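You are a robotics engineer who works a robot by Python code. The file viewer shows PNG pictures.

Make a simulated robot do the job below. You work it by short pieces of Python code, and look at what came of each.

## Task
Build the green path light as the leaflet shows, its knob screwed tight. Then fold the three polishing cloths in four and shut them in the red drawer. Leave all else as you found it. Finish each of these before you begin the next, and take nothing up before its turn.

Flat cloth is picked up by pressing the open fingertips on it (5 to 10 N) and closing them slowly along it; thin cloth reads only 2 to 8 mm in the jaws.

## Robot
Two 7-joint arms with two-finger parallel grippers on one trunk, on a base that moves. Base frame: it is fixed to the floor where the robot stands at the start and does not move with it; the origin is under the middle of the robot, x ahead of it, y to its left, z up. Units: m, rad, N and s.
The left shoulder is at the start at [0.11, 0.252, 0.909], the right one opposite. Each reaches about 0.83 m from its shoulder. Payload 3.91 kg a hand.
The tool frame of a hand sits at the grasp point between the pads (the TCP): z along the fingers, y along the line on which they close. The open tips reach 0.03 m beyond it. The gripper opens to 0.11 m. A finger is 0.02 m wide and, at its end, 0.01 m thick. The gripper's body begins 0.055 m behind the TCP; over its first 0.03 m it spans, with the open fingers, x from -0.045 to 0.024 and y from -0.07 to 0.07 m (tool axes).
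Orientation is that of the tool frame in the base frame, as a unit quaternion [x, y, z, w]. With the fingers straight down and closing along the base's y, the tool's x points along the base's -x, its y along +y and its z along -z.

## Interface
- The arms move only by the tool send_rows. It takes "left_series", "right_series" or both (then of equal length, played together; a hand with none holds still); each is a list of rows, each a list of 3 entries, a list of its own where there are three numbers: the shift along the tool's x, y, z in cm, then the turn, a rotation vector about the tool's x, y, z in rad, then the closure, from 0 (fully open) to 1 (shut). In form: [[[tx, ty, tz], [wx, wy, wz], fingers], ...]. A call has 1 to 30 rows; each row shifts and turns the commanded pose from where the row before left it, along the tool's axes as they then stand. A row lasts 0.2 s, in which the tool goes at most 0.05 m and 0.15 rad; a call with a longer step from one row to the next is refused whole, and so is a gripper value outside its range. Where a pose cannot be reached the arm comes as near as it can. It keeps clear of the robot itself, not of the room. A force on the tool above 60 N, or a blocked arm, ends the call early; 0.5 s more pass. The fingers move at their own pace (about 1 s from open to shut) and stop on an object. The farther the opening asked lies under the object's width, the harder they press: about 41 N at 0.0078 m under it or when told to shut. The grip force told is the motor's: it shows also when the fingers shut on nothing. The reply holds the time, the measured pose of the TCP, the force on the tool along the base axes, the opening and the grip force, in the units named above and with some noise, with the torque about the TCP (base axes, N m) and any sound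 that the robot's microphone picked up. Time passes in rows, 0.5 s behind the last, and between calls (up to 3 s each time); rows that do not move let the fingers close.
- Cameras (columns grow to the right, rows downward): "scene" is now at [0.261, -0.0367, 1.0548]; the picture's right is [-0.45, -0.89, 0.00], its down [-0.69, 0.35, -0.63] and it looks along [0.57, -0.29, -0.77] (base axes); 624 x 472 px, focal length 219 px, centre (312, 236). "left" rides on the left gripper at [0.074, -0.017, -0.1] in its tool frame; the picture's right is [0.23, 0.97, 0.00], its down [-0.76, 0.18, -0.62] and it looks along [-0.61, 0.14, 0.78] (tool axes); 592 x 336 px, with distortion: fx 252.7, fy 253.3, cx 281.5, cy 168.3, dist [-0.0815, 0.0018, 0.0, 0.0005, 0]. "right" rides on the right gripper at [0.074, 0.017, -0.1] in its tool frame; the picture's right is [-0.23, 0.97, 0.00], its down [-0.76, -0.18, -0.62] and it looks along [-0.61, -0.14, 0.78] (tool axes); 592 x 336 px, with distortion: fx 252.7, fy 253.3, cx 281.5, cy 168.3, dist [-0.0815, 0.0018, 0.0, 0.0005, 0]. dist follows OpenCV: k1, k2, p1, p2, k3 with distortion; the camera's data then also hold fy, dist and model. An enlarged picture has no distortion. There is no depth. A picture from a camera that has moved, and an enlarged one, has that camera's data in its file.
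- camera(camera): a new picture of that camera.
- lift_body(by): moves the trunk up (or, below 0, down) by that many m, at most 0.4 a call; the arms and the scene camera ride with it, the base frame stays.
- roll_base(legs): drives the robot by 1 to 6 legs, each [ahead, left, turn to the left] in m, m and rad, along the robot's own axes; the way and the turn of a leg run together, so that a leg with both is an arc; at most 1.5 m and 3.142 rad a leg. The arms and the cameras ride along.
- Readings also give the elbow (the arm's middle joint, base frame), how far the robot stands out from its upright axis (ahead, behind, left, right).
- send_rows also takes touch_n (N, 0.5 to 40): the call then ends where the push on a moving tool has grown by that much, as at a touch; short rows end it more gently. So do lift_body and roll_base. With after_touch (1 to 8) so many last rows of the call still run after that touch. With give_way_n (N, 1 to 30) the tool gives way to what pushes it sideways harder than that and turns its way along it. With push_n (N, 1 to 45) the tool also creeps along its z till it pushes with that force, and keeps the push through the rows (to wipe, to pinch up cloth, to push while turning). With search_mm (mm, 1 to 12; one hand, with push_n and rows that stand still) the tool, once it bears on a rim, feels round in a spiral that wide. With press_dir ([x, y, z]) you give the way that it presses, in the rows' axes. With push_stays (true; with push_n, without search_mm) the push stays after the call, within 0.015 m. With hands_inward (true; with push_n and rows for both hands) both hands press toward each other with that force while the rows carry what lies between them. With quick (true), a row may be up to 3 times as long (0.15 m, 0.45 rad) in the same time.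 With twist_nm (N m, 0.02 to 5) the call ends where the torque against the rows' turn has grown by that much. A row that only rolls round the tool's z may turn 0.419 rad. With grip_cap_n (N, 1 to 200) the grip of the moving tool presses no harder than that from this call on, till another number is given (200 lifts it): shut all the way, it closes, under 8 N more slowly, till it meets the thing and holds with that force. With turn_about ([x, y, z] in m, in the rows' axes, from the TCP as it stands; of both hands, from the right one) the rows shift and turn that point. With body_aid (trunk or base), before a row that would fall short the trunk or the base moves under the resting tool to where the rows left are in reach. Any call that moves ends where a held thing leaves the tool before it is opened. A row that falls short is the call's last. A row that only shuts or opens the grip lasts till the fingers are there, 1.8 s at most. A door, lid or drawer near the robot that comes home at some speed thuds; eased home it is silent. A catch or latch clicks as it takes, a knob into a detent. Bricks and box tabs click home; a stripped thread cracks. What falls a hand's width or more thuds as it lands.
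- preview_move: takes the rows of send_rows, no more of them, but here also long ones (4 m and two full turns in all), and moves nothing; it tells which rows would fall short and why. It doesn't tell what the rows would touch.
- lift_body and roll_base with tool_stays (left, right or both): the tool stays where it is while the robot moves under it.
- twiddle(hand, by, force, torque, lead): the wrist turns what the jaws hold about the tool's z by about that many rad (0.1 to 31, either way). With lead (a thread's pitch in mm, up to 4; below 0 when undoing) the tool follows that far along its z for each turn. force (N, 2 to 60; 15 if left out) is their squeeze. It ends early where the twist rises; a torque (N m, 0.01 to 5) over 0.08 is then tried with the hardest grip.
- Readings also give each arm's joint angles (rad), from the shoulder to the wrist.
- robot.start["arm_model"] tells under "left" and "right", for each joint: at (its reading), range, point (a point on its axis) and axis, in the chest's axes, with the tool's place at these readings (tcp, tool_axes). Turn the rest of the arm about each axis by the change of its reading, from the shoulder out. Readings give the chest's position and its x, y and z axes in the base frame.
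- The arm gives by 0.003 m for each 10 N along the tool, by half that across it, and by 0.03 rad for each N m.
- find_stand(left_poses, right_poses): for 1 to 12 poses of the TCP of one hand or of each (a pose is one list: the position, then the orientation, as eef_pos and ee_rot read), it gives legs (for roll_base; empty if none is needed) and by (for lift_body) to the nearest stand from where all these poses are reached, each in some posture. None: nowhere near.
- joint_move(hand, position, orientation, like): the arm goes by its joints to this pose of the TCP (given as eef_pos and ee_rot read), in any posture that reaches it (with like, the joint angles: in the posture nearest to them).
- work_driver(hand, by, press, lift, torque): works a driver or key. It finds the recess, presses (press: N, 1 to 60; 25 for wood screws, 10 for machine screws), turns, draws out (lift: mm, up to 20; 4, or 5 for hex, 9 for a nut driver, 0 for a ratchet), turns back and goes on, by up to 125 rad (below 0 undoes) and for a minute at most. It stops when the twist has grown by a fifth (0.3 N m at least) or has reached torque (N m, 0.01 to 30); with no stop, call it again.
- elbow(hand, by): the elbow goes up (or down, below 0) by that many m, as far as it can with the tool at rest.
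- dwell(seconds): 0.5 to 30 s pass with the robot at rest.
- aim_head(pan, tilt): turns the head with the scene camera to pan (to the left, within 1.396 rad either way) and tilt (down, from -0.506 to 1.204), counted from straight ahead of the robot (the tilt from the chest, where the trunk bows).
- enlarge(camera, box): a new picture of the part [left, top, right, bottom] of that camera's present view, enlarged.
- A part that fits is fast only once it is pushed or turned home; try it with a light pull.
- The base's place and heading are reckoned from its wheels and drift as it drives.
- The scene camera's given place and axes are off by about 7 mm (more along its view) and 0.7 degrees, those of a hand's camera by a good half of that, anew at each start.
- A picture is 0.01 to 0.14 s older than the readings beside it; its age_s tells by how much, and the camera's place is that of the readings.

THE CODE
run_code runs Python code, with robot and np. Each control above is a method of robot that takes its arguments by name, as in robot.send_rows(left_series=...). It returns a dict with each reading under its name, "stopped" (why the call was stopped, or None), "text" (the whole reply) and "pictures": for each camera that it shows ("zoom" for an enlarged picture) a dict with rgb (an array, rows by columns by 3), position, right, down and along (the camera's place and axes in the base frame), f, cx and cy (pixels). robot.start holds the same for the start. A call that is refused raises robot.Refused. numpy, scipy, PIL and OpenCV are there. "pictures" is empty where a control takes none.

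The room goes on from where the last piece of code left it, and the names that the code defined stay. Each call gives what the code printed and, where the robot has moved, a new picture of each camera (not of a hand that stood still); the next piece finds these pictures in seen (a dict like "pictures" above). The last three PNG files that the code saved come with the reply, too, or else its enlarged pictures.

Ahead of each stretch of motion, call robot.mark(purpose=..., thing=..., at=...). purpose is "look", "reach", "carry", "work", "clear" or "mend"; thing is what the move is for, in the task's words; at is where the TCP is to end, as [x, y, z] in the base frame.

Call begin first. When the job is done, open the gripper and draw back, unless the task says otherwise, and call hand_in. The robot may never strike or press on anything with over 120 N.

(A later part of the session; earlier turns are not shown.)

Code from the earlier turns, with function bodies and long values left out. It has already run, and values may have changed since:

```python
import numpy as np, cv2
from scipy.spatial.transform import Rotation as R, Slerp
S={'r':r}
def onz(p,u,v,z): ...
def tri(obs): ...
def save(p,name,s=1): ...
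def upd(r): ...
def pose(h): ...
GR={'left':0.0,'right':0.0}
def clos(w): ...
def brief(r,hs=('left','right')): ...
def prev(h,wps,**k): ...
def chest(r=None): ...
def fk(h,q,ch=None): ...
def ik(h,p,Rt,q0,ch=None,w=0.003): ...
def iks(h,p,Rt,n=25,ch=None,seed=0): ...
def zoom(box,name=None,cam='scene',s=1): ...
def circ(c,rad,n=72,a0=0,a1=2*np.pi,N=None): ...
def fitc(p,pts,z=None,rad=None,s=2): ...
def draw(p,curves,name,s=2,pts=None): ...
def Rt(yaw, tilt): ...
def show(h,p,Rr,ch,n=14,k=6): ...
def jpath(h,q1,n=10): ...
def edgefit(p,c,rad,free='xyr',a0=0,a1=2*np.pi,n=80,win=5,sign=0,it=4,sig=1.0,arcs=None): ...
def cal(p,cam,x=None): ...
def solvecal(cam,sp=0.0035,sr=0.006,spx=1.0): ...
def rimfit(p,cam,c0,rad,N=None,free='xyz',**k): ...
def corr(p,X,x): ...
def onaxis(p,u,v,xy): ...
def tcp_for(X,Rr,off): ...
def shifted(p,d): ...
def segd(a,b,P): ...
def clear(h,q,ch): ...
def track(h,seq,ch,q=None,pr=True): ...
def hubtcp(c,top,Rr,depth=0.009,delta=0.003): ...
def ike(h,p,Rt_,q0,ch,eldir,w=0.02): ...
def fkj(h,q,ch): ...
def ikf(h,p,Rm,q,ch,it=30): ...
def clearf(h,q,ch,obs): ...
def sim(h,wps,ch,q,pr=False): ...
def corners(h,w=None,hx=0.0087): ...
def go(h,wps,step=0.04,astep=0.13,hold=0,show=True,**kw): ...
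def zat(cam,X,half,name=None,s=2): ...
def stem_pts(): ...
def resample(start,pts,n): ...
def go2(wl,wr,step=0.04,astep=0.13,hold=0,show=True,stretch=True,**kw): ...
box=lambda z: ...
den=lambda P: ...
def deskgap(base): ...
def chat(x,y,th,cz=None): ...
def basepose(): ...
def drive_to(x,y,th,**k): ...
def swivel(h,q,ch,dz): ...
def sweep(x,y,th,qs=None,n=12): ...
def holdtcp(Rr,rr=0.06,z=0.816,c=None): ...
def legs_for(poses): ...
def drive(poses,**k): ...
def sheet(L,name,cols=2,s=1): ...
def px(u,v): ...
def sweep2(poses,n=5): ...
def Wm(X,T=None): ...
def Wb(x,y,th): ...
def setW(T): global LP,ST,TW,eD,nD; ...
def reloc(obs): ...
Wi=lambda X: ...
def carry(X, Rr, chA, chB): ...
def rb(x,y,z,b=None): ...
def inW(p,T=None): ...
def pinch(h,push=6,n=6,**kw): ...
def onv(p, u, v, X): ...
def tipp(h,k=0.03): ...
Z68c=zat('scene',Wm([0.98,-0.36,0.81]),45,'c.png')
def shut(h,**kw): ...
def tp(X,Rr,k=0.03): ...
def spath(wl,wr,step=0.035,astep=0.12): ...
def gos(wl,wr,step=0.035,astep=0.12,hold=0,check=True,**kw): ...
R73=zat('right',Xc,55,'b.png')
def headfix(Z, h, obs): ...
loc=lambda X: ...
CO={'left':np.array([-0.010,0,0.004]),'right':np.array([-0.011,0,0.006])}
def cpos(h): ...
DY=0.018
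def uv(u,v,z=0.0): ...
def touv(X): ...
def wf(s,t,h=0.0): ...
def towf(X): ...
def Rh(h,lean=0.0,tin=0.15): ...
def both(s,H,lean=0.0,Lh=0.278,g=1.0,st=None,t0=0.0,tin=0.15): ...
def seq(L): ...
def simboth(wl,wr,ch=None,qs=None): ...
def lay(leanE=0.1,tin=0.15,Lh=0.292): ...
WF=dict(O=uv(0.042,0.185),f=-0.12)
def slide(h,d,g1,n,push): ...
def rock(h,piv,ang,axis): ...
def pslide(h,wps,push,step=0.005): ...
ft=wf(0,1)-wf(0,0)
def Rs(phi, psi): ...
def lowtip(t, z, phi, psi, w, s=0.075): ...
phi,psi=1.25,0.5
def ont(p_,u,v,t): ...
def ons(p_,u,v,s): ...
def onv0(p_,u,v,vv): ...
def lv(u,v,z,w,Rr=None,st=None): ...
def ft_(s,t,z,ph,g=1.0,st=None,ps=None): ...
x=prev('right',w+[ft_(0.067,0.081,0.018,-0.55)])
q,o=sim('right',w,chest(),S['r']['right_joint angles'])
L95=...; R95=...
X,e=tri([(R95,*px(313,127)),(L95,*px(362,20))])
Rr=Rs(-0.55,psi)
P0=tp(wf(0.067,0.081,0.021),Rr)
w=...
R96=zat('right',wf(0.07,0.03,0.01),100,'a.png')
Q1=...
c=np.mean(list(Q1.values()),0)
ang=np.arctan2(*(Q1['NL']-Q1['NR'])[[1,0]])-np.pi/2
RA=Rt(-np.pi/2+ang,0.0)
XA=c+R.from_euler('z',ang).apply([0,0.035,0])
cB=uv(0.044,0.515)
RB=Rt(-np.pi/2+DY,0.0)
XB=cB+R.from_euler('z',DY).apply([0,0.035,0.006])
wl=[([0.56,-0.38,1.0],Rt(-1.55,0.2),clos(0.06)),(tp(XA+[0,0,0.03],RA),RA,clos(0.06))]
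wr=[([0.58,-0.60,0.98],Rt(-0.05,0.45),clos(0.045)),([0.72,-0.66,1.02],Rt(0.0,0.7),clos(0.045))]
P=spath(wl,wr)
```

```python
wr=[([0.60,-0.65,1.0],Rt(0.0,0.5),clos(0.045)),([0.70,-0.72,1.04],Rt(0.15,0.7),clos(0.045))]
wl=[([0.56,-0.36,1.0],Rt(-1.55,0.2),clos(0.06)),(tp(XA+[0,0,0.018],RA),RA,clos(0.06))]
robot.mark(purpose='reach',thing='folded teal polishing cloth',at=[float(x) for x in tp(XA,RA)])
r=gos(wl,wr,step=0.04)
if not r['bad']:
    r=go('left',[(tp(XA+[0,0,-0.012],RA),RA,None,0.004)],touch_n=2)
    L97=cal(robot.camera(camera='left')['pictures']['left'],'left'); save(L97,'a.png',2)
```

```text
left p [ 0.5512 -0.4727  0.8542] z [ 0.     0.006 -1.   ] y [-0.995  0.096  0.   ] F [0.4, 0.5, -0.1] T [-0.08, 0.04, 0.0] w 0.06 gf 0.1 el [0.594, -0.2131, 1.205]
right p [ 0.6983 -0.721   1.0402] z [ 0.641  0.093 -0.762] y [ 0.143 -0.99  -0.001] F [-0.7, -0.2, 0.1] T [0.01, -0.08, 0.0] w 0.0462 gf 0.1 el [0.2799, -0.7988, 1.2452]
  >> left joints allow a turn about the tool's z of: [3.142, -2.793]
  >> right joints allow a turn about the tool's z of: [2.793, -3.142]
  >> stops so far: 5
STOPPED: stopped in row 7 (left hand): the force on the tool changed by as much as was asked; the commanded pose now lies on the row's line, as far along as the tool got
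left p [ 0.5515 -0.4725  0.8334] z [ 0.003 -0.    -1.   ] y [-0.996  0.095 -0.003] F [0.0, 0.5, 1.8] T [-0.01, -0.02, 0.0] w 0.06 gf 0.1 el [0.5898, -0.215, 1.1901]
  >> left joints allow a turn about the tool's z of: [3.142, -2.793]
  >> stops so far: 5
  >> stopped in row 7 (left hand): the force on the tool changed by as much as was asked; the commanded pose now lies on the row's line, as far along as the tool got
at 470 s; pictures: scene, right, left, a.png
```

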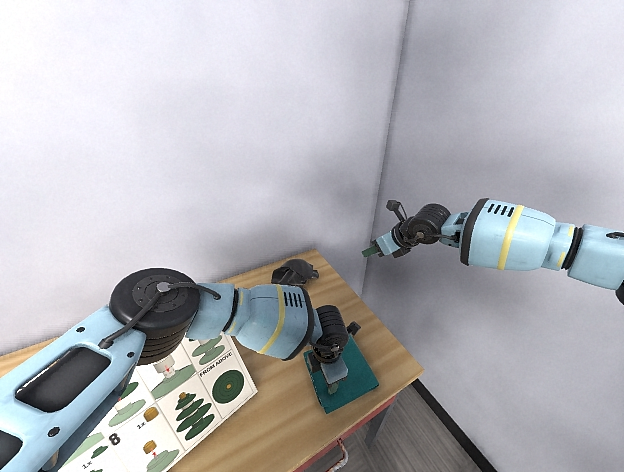

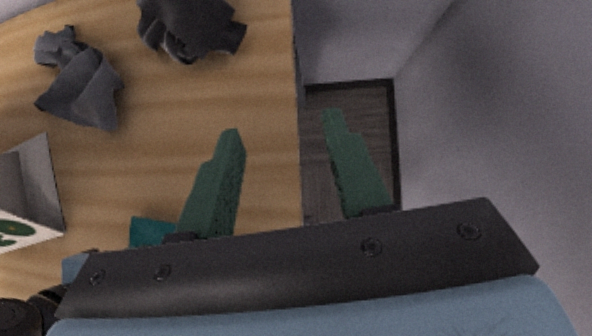

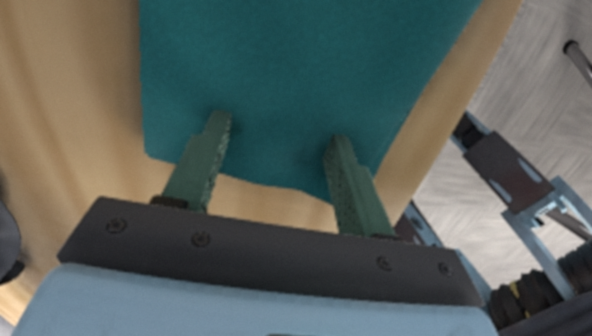

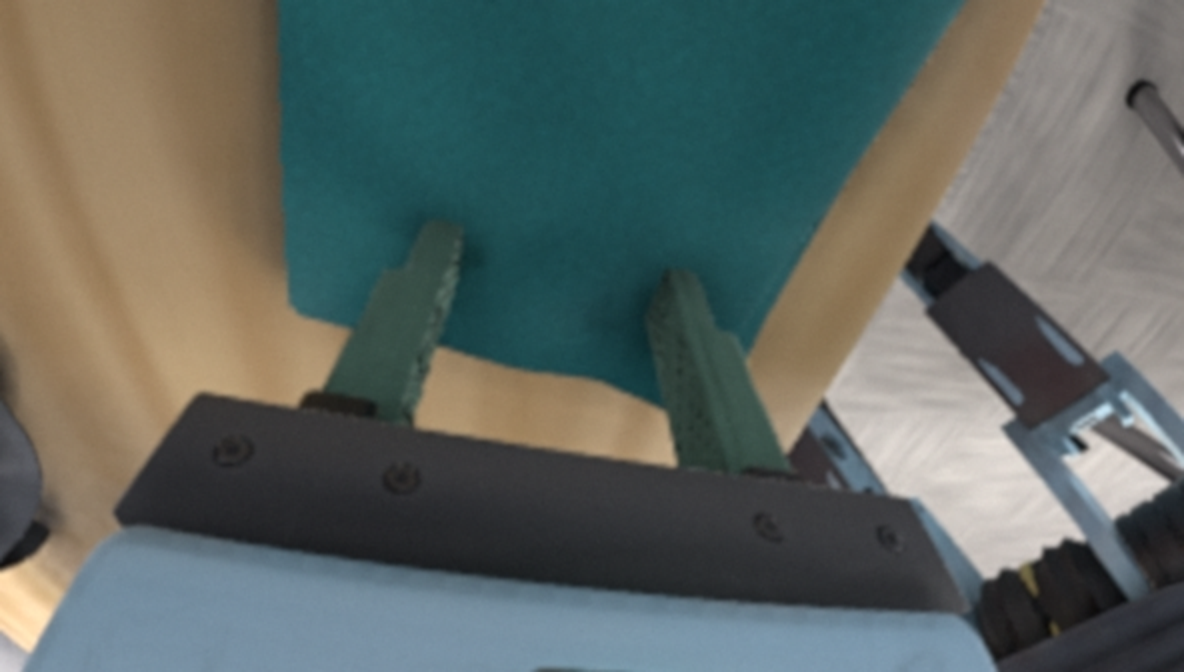

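```python
p,Rr=pose('left'); cB=uv(0.046,0.515); XB=cB+R.from_euler('z',DY).apply([0,0.035,0]); pB=np.array([XB[0],XB[1],p[2]])
robot.mark(purpose='carry',thing='folded teal polishing cloth, slid aside',at=[float(x) for x in pB])
Rm_=Rt(-np.pi/2+(ang+DY)/2,0.0)
r=pslide('left',[(p+(pB-p)*0.35,Rm_,None)],2.5,step=0.01)
L98=cal(robot.camera(camera='left')['pictures']['left'],'left'); save(L98,'a.png',2); Z98=zat('scene',tipp('left')-[0,0.03,0],50,'b.png')
```

```text
left p [ 0.5265 -0.3636  0.8332] z [-0.    -0.003 -1.   ] y [-0.999  0.037 -0.   ] F [0.0, -0.3, 3.0] T [-0.01, -0.03, -0.01] w 0.06 gf 0.0 el [0.628, -0.1439, 1.2149]
  >> left joints allow a turn about the tool's z of: [3.491, -2.618]
  >> stops so far: 5
at 473 s; pictures: scene, left, a.png, b.png
```

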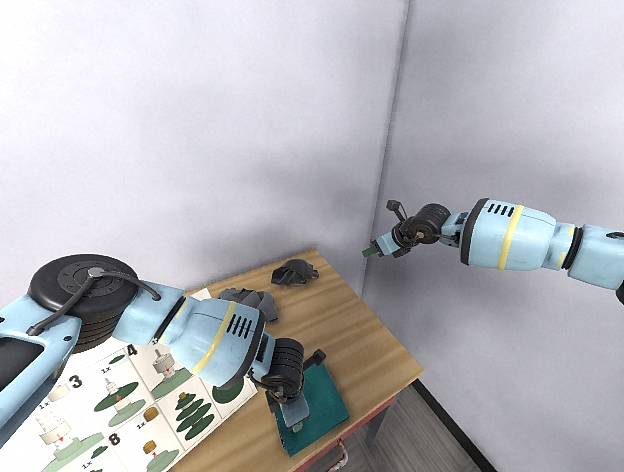

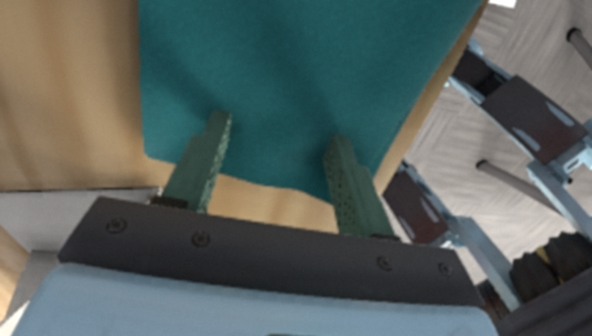

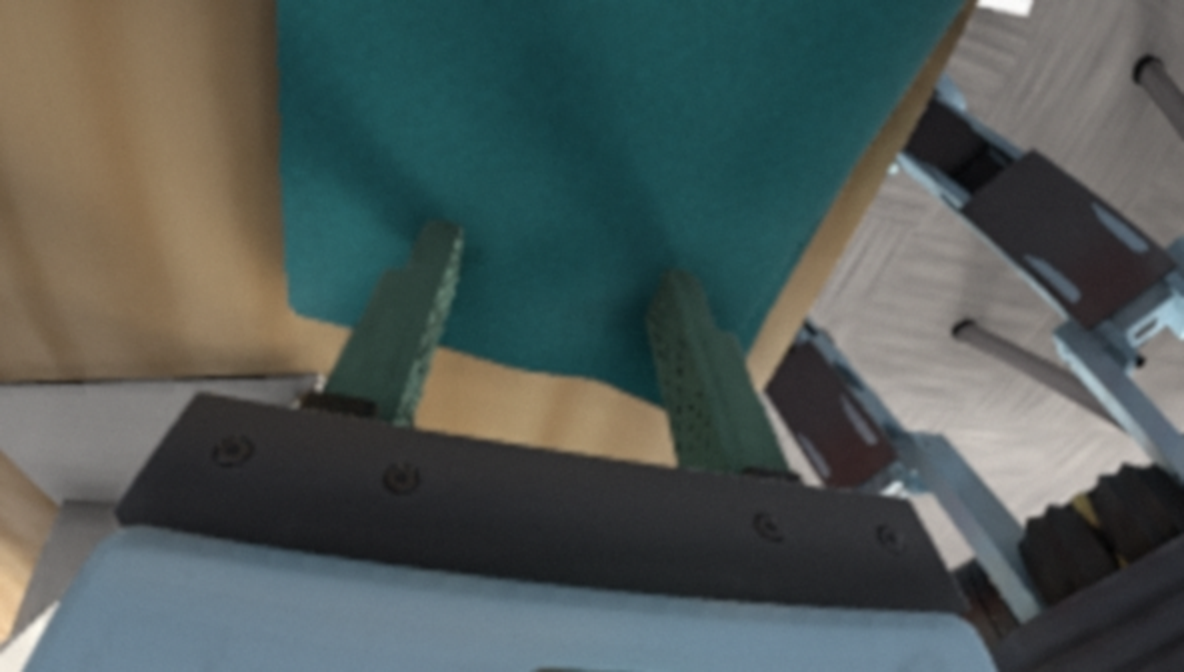

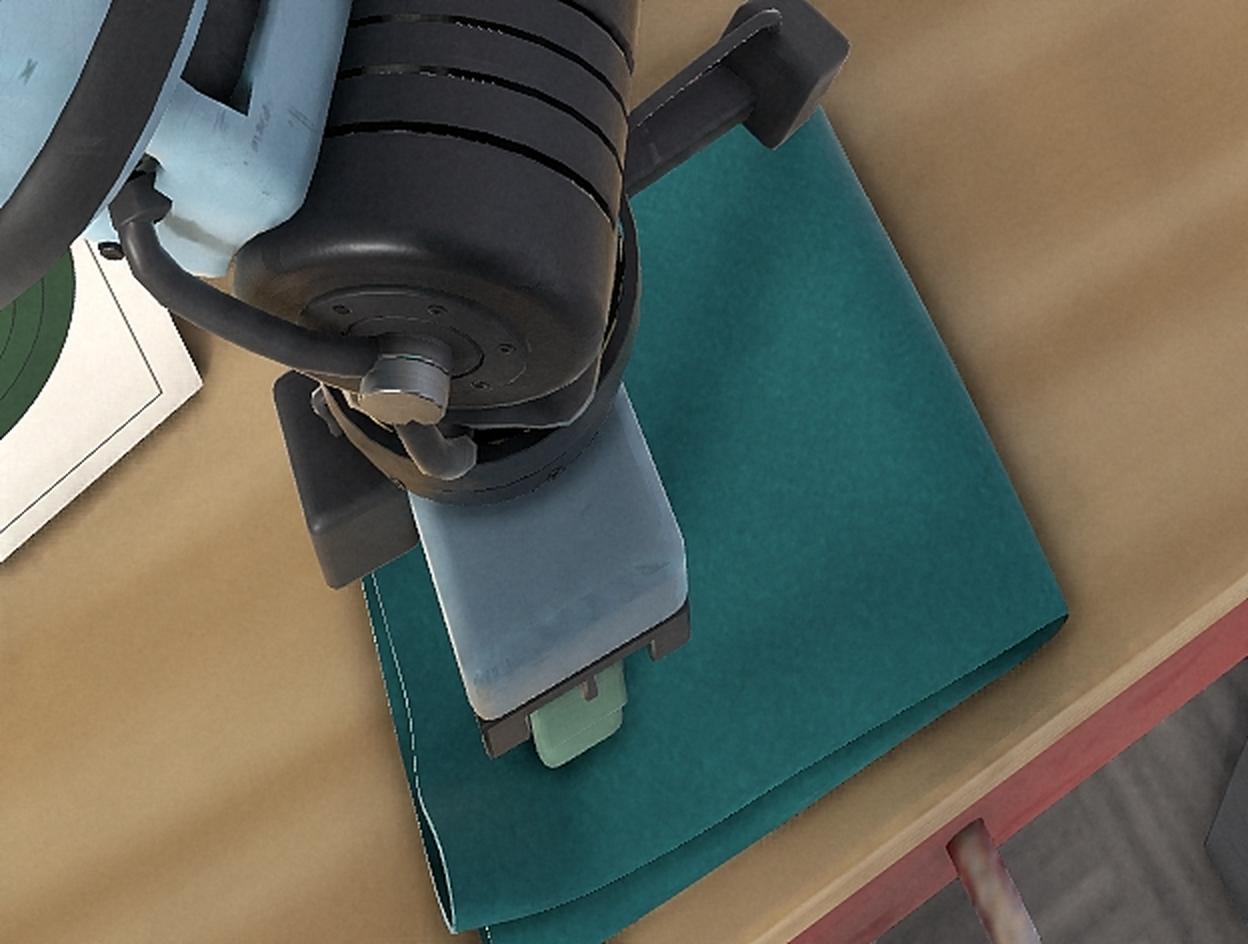

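```python
p,Rr=pose('left'); cB=uv(0.045,0.523); XB=cB+R.from_euler('z',DY).apply([0,0.035,0]); pB=np.array([XB[0],XB[1],p[2]])
pm=p+(pB-p)*0.5+[-0.008,0,0]
x=prev('left',[(pm,RB,None),(pB,RB,None)])
if 'every row' in x['text']:
    r=pslide('left',[(pm,RB,None),(pB,RB,None)],2.5,step=0.012)
    L99=cal(robot.camera(camera='left')['pictures']['left'],'left'); save(L99,'a.png',2)
    print(r['left_joint angles'])
```

```text
every row is in reach
left p [ 0.4782 -0.1534  0.8325] z [ 0.  0. -1.] y [-1.    -0.011  0.   ] F [0.0, -0.7, 2.6] T [-0.03, -0.07, -0.02] w 0.06 gf 0.2 el [0.6391, 0.0301, 1.212]
  >> left joints allow a turn about the tool's z of: [3.84, -2.618]
  >> stops so far: 5
[1.689, 0.639, -2.503, 2.346, -2.386, 0.979, 0.817]
at 477 s; pictures: scene, left, a.png
```

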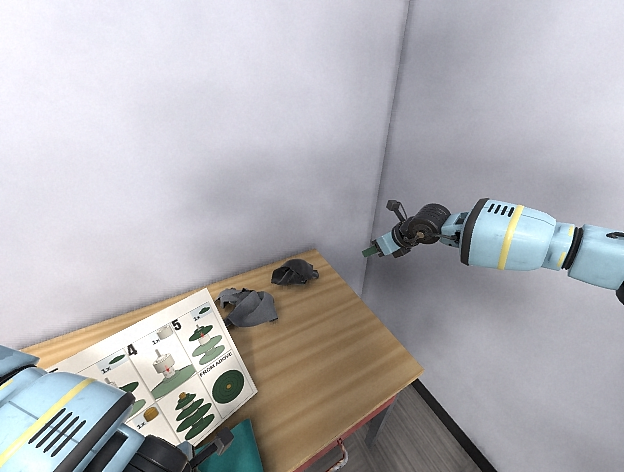

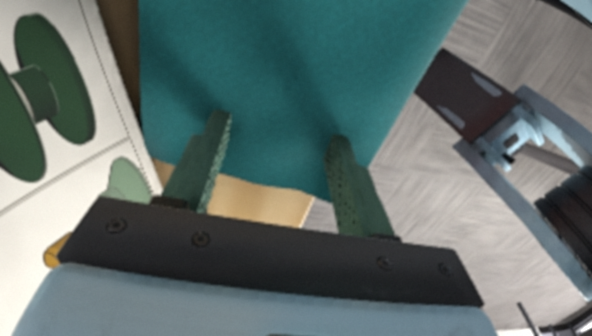

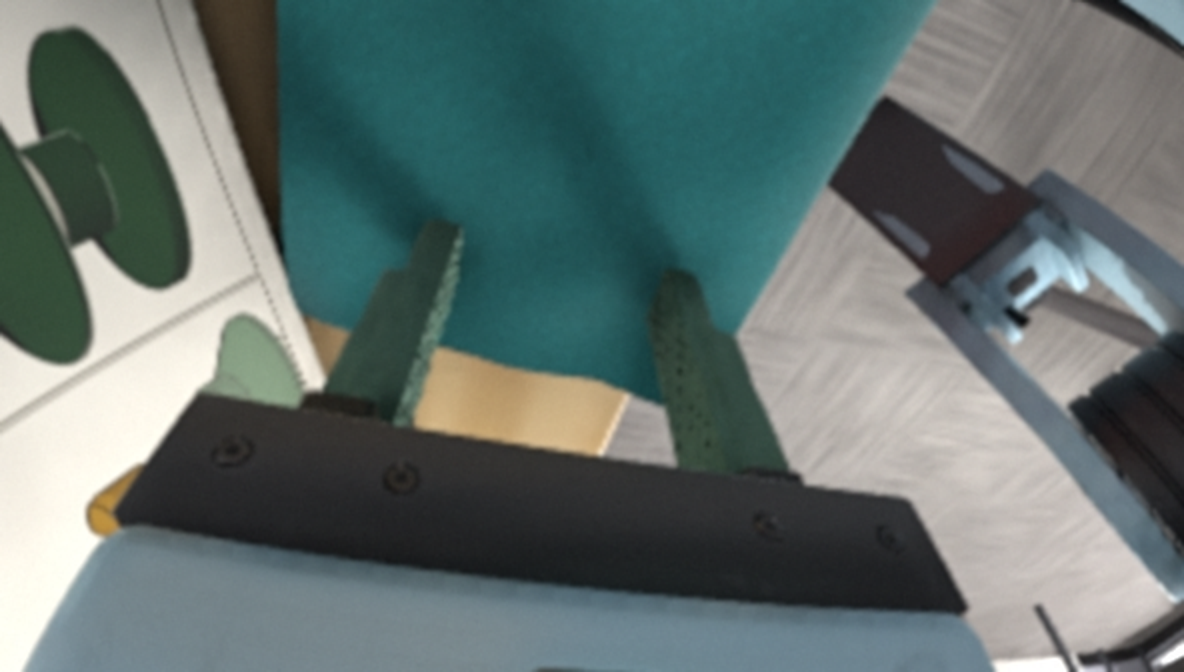

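```python
for n,a,z in [('roll',(643,783),0.808),('ear',(548,830),0.802),('rollback',(598,630),0.812),('edge',(400,868),0.803),('darkC',(982,386),0.815)]: print(n,touv(onz(Z68c,*px(*a),z)).round(3))
print('dark corner',touv(tri([(Z68c,*px(982,386)),(R73,*px(1030,380))])[0]))
G=onz(Z68c,*px(643,783),0.808); G[2]=0.801
for yaw,tilt in [(0.2,0.75),(0.1,0.75),(0.2,0.65),(0.3,0.8)]:
    Rg=Rt(yaw,tilt); cpt=G+R.from_euler('z',yaw).apply([0.008,0.008,0]); g=cpt-Rg.apply([-0.0087,0,0.03])
    q,o=sim('right',[(g+[-0.02,-0.02,0.09],Rg,0.6),(g,Rg,0.6)],chest(),S['r']['right_joint angles']); print(yaw,tilt,np.round(o,3),q.round(2))
wl=[(pose('left')[0]+[0,-0.005,0.04],RB,clos(0.05),0.02),([0.53,-0.26,1.0],Rt(-1.45,0.25),clos(0.04)),([0.60,-0.27,1.17],Rt(-1.2,0.8),clos(0.04))]
simboth(wl,[])
```

```text
roll [0.334 0.288 0.008]
ear [0.336 0.318 0.002]
rollback [0.393 0.281 0.012]
edge [0.345 0.363 0.003]
darkC [0.427 0.119 0.015]
dark corner [0.4197 0.1222 0.0232]
0.2 0.75 [0.    0.355 0.769 0.062] [ 1.31  0.02 -1.83  1.01 -2.51  0.56  1.  ]
0.1 0.75 [0.    0.281 0.756 0.056] [ 1.31 -0.   -1.83  1.01 -2.58  0.64  1.14]
0.2 0.65 [0.    0.372 0.767 0.063] [ 1.36 -0.03 -1.87  0.94 -2.25  0.59  0.83]
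0.3 0.8 [0.    0.335 0.785 0.067] [ 1.29  0.06 -1.81  1.03 -2.53  0.46  0.91]
left 0 [0.    0.073 0.354 0.055] [ 1.8   0.65 -2.48  2.44 -2.29  1.01  0.81] [0.64 0.03 1.24]
left 1 [0.    0.05  0.371 0.072] [ 2.1   0.67 -2.22  2.42 -1.89  0.89  0.73] [0.63 0.04 1.33]
left 2 [0.    0.02  0.326 0.097] [ 2.36  1.07 -2.03  2.48 -1.87  0.75  0.79] [0.57 0.16 1.35]
at 477 s; pictures: none, as the robot has not moved
```

```python
Rg=Rt(0.15,0.72); cpt=G+R.from_euler('z',0.15).apply([0.008,0.008,0]); g=cpt-Rg.apply([-0.0087,0,0.03])
wl=[(pose('left')[0]+[0,-0.005,0.04],RB,clos(0.05),0.02),([0.535,-0.25,1.0],Rt(-1.45,0.25),clos(0.04)),([0.615,-0.27,1.18],Rt(-1.25,0.75),clos(0.04))]
wr=[([0.70,-0.70,1.03],Rt(0.15,0.7),clos(0.045)),([0.72,-0.58,0.98],Rg,clos(0.045)),(g+[-0.015,-0.01,0.06],Rg,clos(0.045))]
robot.mark(purpose='reach',thing='grey polishing cloth',at=[float(x) for x in g])
r=gos(wl,wr,step=0.04)
R100=zat('right',G+[0.02,0,0],90,'a.png')
```

```text
left p [ 0.6163 -0.2692  1.1777] z [ 0.218 -0.647 -0.731] y [-0.948 -0.319 -0.   ] F [0.1, 0.2, -0.3] T [-0.04, 0.0, -0.03] w 0.0399 gf 0.1 el [0.5772, 0.162, 1.308]
right p [ 0.7503 -0.4214  0.8896] z [ 0.653  0.096 -0.751] y [ 0.148 -0.989  0.003] F [-0.4, -0.3, 0.2] T [0.02, -0.03, 0.04] w 0.0462 gf 0.1 el [0.4099, -0.6338, 1.136]
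  >> left joints allow a turn about the tool's z of: [3.491, -2.443]
  >> right joints allow a turn about the tool's z of: [2.618, -4.887]
  >> stops so far: 5
at 481 s; pictures: scene, right, left, a.png
```

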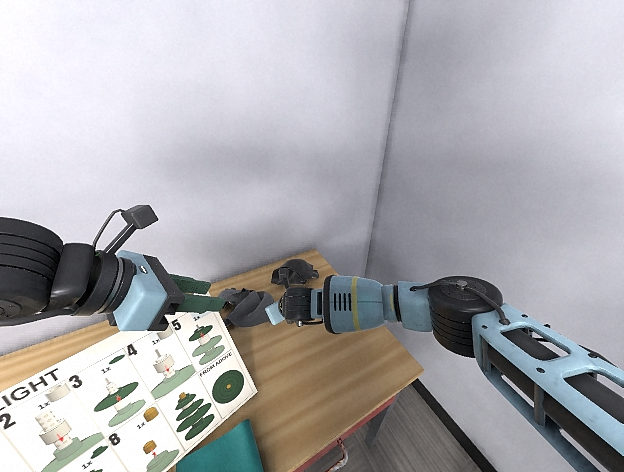

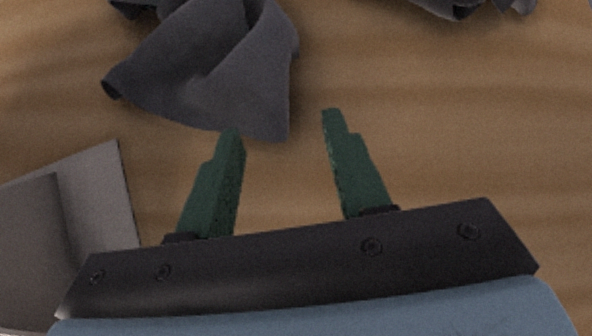

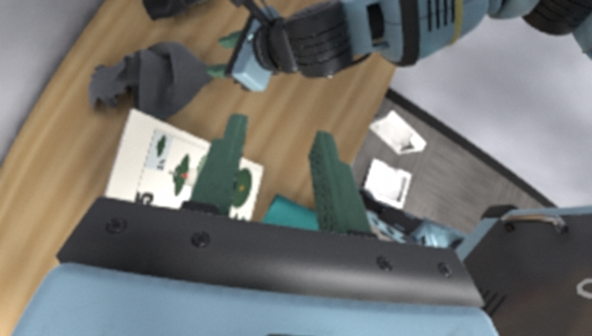

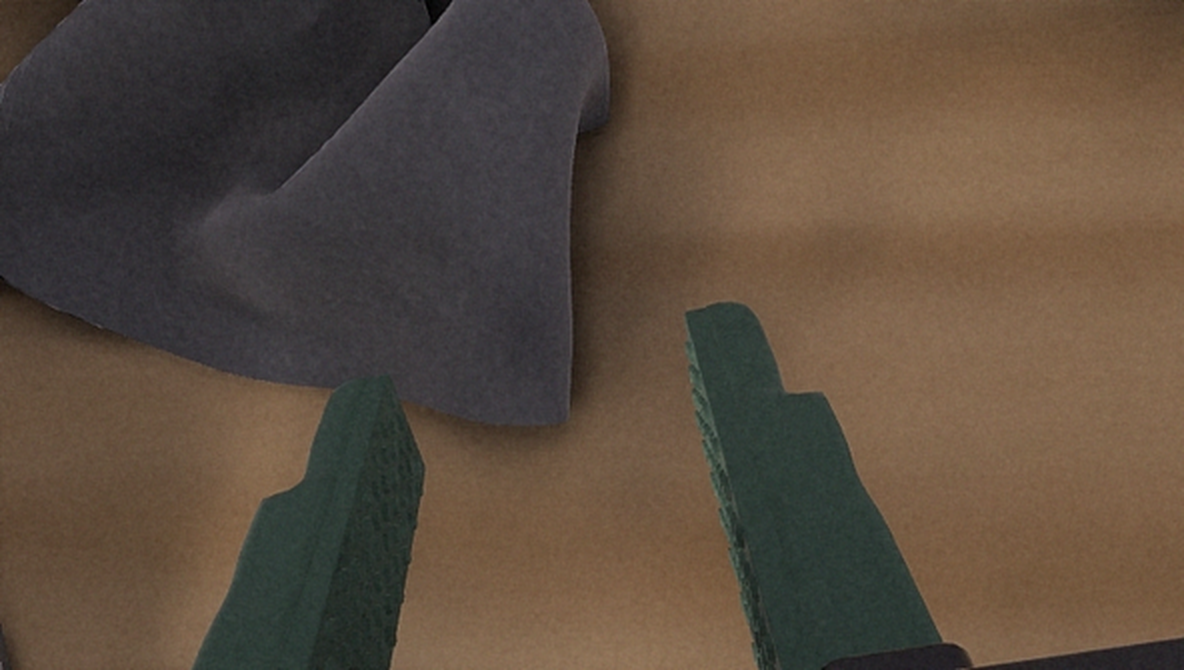

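```python
G=onz(R100,*px(568,422),0.809); print(touv(G)); G[2]=0.801
cpt=G+R.from_euler('z',0.15).apply([0.008,0.010,0]); g=cpt-Rg.apply([-0.0087,0,0.03])
r=go('right',[(g+[0,0,0.012],Rg,clos(0.042),0.025)],show=False)
r=go('right',[(g+[0,0,-0.008],Rg,None,0.004)],touch_n=3)
robot.mark(purpose='work',thing='pinch up the grey polishing cloth',at=[float(x) for x in pose('right')[0]])
r=pinch('right',6,4)
p,Rr=pose('right')
H=np.array([0.68,-0.53,1.44]); RH=Rt(0.7,1.2)
w=[(p+[0,0,0.03],Rr,1.0,0.02),([0.76,-0.46,1.05],Rt(0.25,0.8),1.0),([0.72,-0.52,1.25],Rt(0.5,1.0),1.0),(tp(H,RH),RH,1.0)]
q,o=sim('right',w,chest(),S['r']['right_joint angles']); print(np.round(o,3),q.round(2))
if r['right_width']>0.0015:
    robot.mark(purpose='carry',thing='grey polishing cloth',at=[float(x) for x in tp(H,RH)])
    r=gos([None]*4,w,step=0.04,hold=4)
    Z101=zat('scene',tipp('right')-[0,0,0.19],125,'a.png'); L101=cal(robot.camera(camera='left')['pictures']['left'],'left'); save(L101,'b.png',2); R101=zat('right',tipp('right')-[0,0,0.1],90,'c.png')
```

```text
[0.3362 0.2919 0.009 ]
STOPPED: stopped in row 6 (right hand): the force on the tool changed by as much as was asked; the commanded pose now lies on the row's line, as far along as the tool got
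right p [ 0.7664 -0.4045  0.8283] z [ 0.648  0.1   -0.755] y [ 0.147 -0.989 -0.005] F [-0.9, -0.6, 0.7] T [0.02, -0.06, 0.03] w 0.0432 gf 0.1 el [0.4141, -0.5821, 1.1051]
  >> right joints allow a turn about the tool's z of: [2.618, -4.712]
  >> stops so far: 5
  >> stopped in row 6 (right hand): the force on the tool changed by as much as was asked; the commanded pose now lies on the row's line, as far along as the tool got
right p [ 0.7662 -0.4042  0.8282] z [ 0.649  0.106 -0.753] y [ 0.155 -0.988 -0.006] F [-2.8, 0.0, 5.1] T [0.03, -0.07, 0.03] w 0.0024 gf 40.9 el [0.4139, -0.5831, 1.1039]
  >> right joints allow a turn about the tool's z of: [2.618, -4.712]
  >> stops so far: 5
[0.    0.401 0.757 0.053] [ 2.08  0.69 -1.23  1.51 -1.14  0.93 -0.14]
left p [ 0.6165 -0.2693  1.179 ] z [ 0.219 -0.647 -0.731] y [-0.947 -0.321  0.001] F [0.0, 0.3, -0.1] T [-0.04, 0.0, -0.03] w 0.0399 gf 0.0 el [0.5759, 0.1619, 1.308]
right p [ 0.6588 -0.5464  1.4484] z [ 0.715  0.596 -0.365] y [ 0.64  -0.768 -0.001] F [-0.3, -0.1, -0.1] T [-0.03, 0.01, -0.05] w 0.0024 gf 41.0 el [0.294, -0.7747, 1.3461]
  >> left joints allow a turn about the tool's z of: [3.491, -2.443]
  >> right joints allow a turn about the tool's z of: [4.189, -2.967]
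  >> stops so far: 5
at 494 s; pictures: scene, right, a.png, b.png, c.png
```

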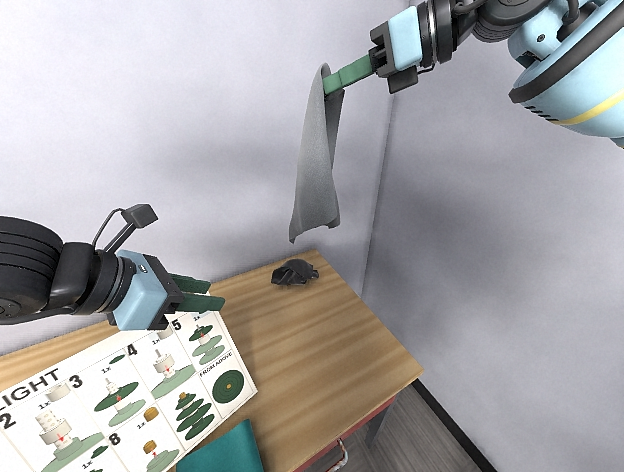

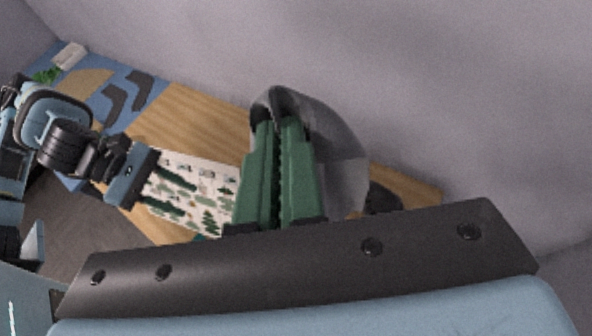

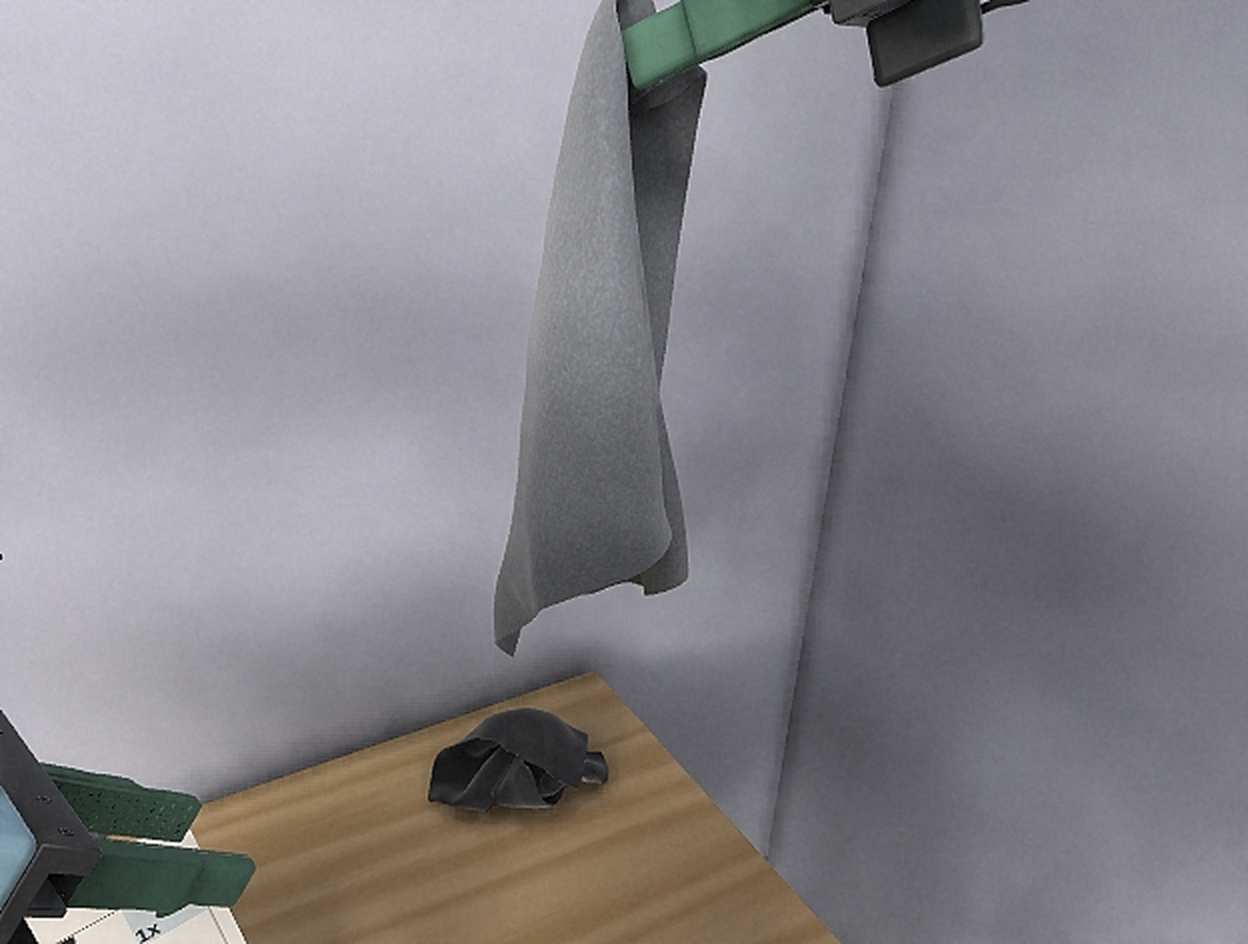

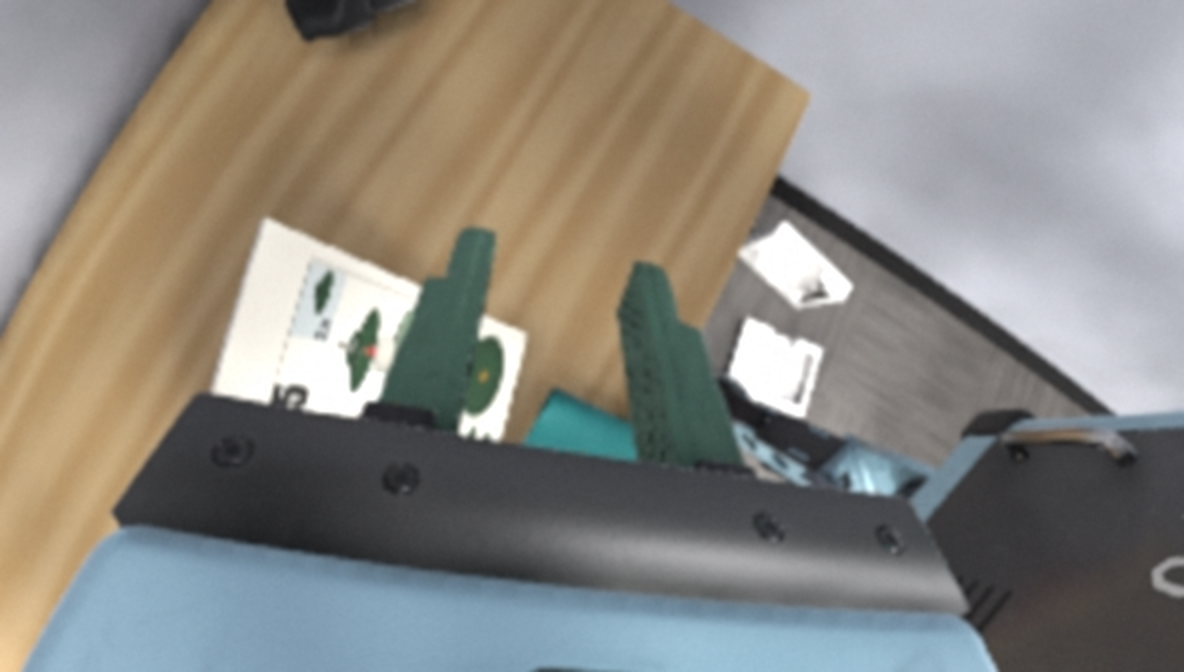

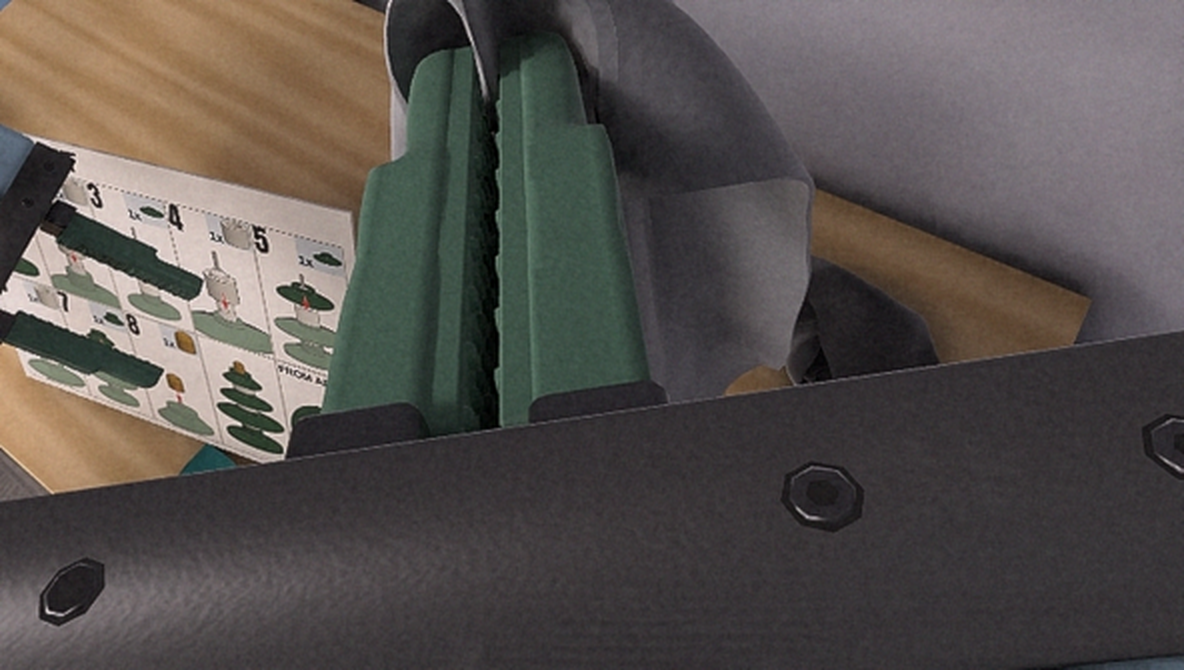

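```python
T=tipp('right')
Z102=zat('scene',T-[0,0,0.29],42,'a.png'); Z102t=zat('scene',T-[0,0,0.03],42,'b.png')
for n,a in dict(low=(513,657),c1=(645,595),f1=(668,545),ear=(705,70)).items(): print(n,(onv(Z101,*px(*a),T)-T).round(3))
```

```text
low [ 0.029  0.061 -0.308]
c1 [-0.006 -0.01  -0.265]
f1 [-0.013 -0.02  -0.231]
ear [-0.015 -0.025 -0.01 ]
at 495 s; pictures: a.png, b.png
```

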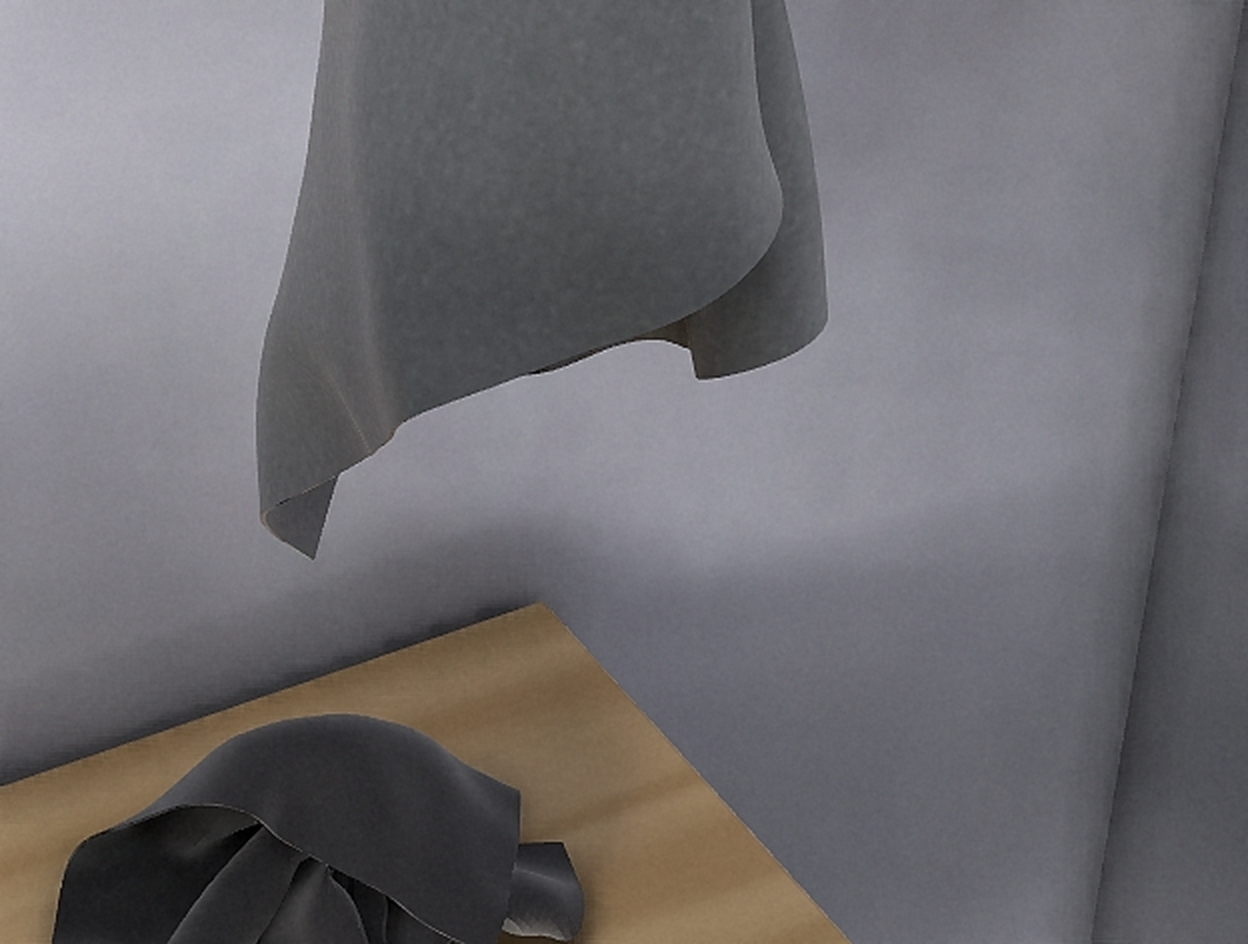

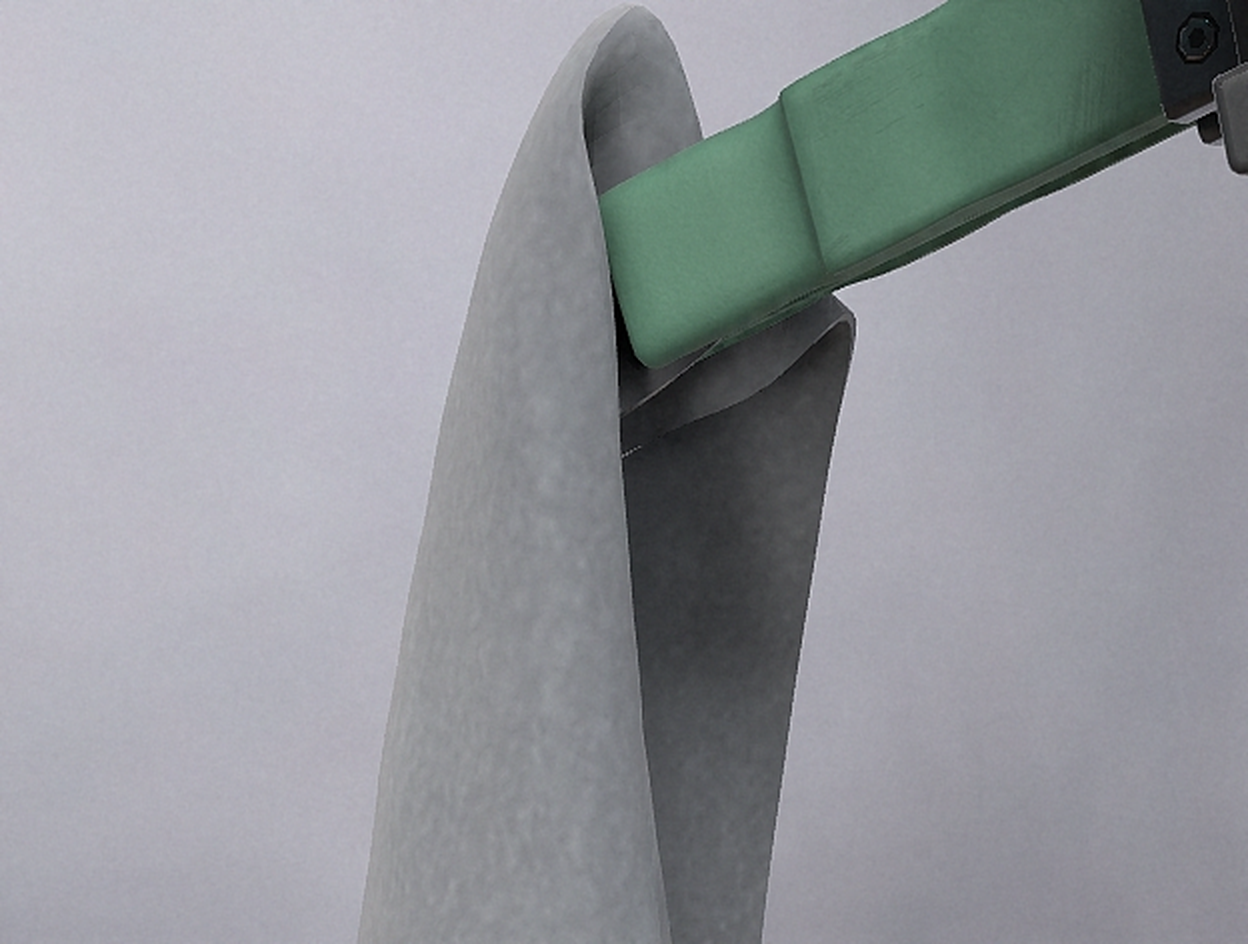

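```python
import inspect
print(S['r']['text'])
print(WF,CO,GR)
sc=cal(robot.camera(camera='scene')['pictures']['scene'],'scene'); save(sc,'sc.png',2)
Zs=zat('scene',tipp('right')+[0,0,-0.17],95,'zs.png')
lf=cal(robot.camera(camera='left')['pictures']['left'],'left'); save(lf,'lf.png',2)
```

```text
t: 492.7
left_eef_pos: [0.6165, -0.2693, 1.179]
left_ee_rot: [0.756, -0.542, 0.298, 0.214]
left_ft_force: [0.0, 0.3, -0.1]
left_mean force: [-0.04, 0.31, -0.14]
left_ft_torque: [-0.04, 0.0, -0.03]
left_width: 0.0399
left_gripper_force: 0.0
left_joint angles: [2.094, 1.1, -1.705, 2.391, -1.695, 0.908, 0.55]
left_elbow: [0.5759, 0.1619, 1.308]
right_eef_pos: [0.6588, -0.5464, 1.4484]
right_ee_rot: [0.777, 0.281, 0.53, -0.192]
right_ft_force: [-0.3, -0.1, -0.1]
right_mean force: [-0.52, -0.19, 0.19]
right_ft_torque: [-0.03, 0.01, -0.05]
right_width: 0.0024
right_gripper_force: 41.0
right_joint angles: [2.053, 0.679, -1.196, 1.524, -1.183, 0.949, -0.119]
right_elbow: [0.294, -0.7747, 1.3461]
left joints allow a turn about the tool's z of: [3.491, -2.443]
right joints allow a turn about the tool's z of: [4.189, -2.967]
trunk travel left (down, up): [-0.503, 0.011]
robot x, y, heading: [0.2071, -0.2603, -0.389]
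stands out: [0.56, 0.28, 0.6, 0.52]
chest position: [0.2009, -0.2625, 1.2543]
chest axes: [[0.9128, -0.3715, -0.1695], [0.3769, 0.9262, 0.0], [0.157, -0.0639, 0.9855]]
head pan, tilt: [-0.099, 0.6]
stops so far: 5
{'O': array([ 0.4817, -0.5263,  0.8   ]), 'f': -0.12} {'left': array([-0.01 ,  0.   ,  0.004]), 'right': array([-0.011,  0.   ,  0.006])} {'left': 0.6363636363636364, 'right': 1.0}
at 495 s; pictures: sc.png, zs.png, lf.png
```

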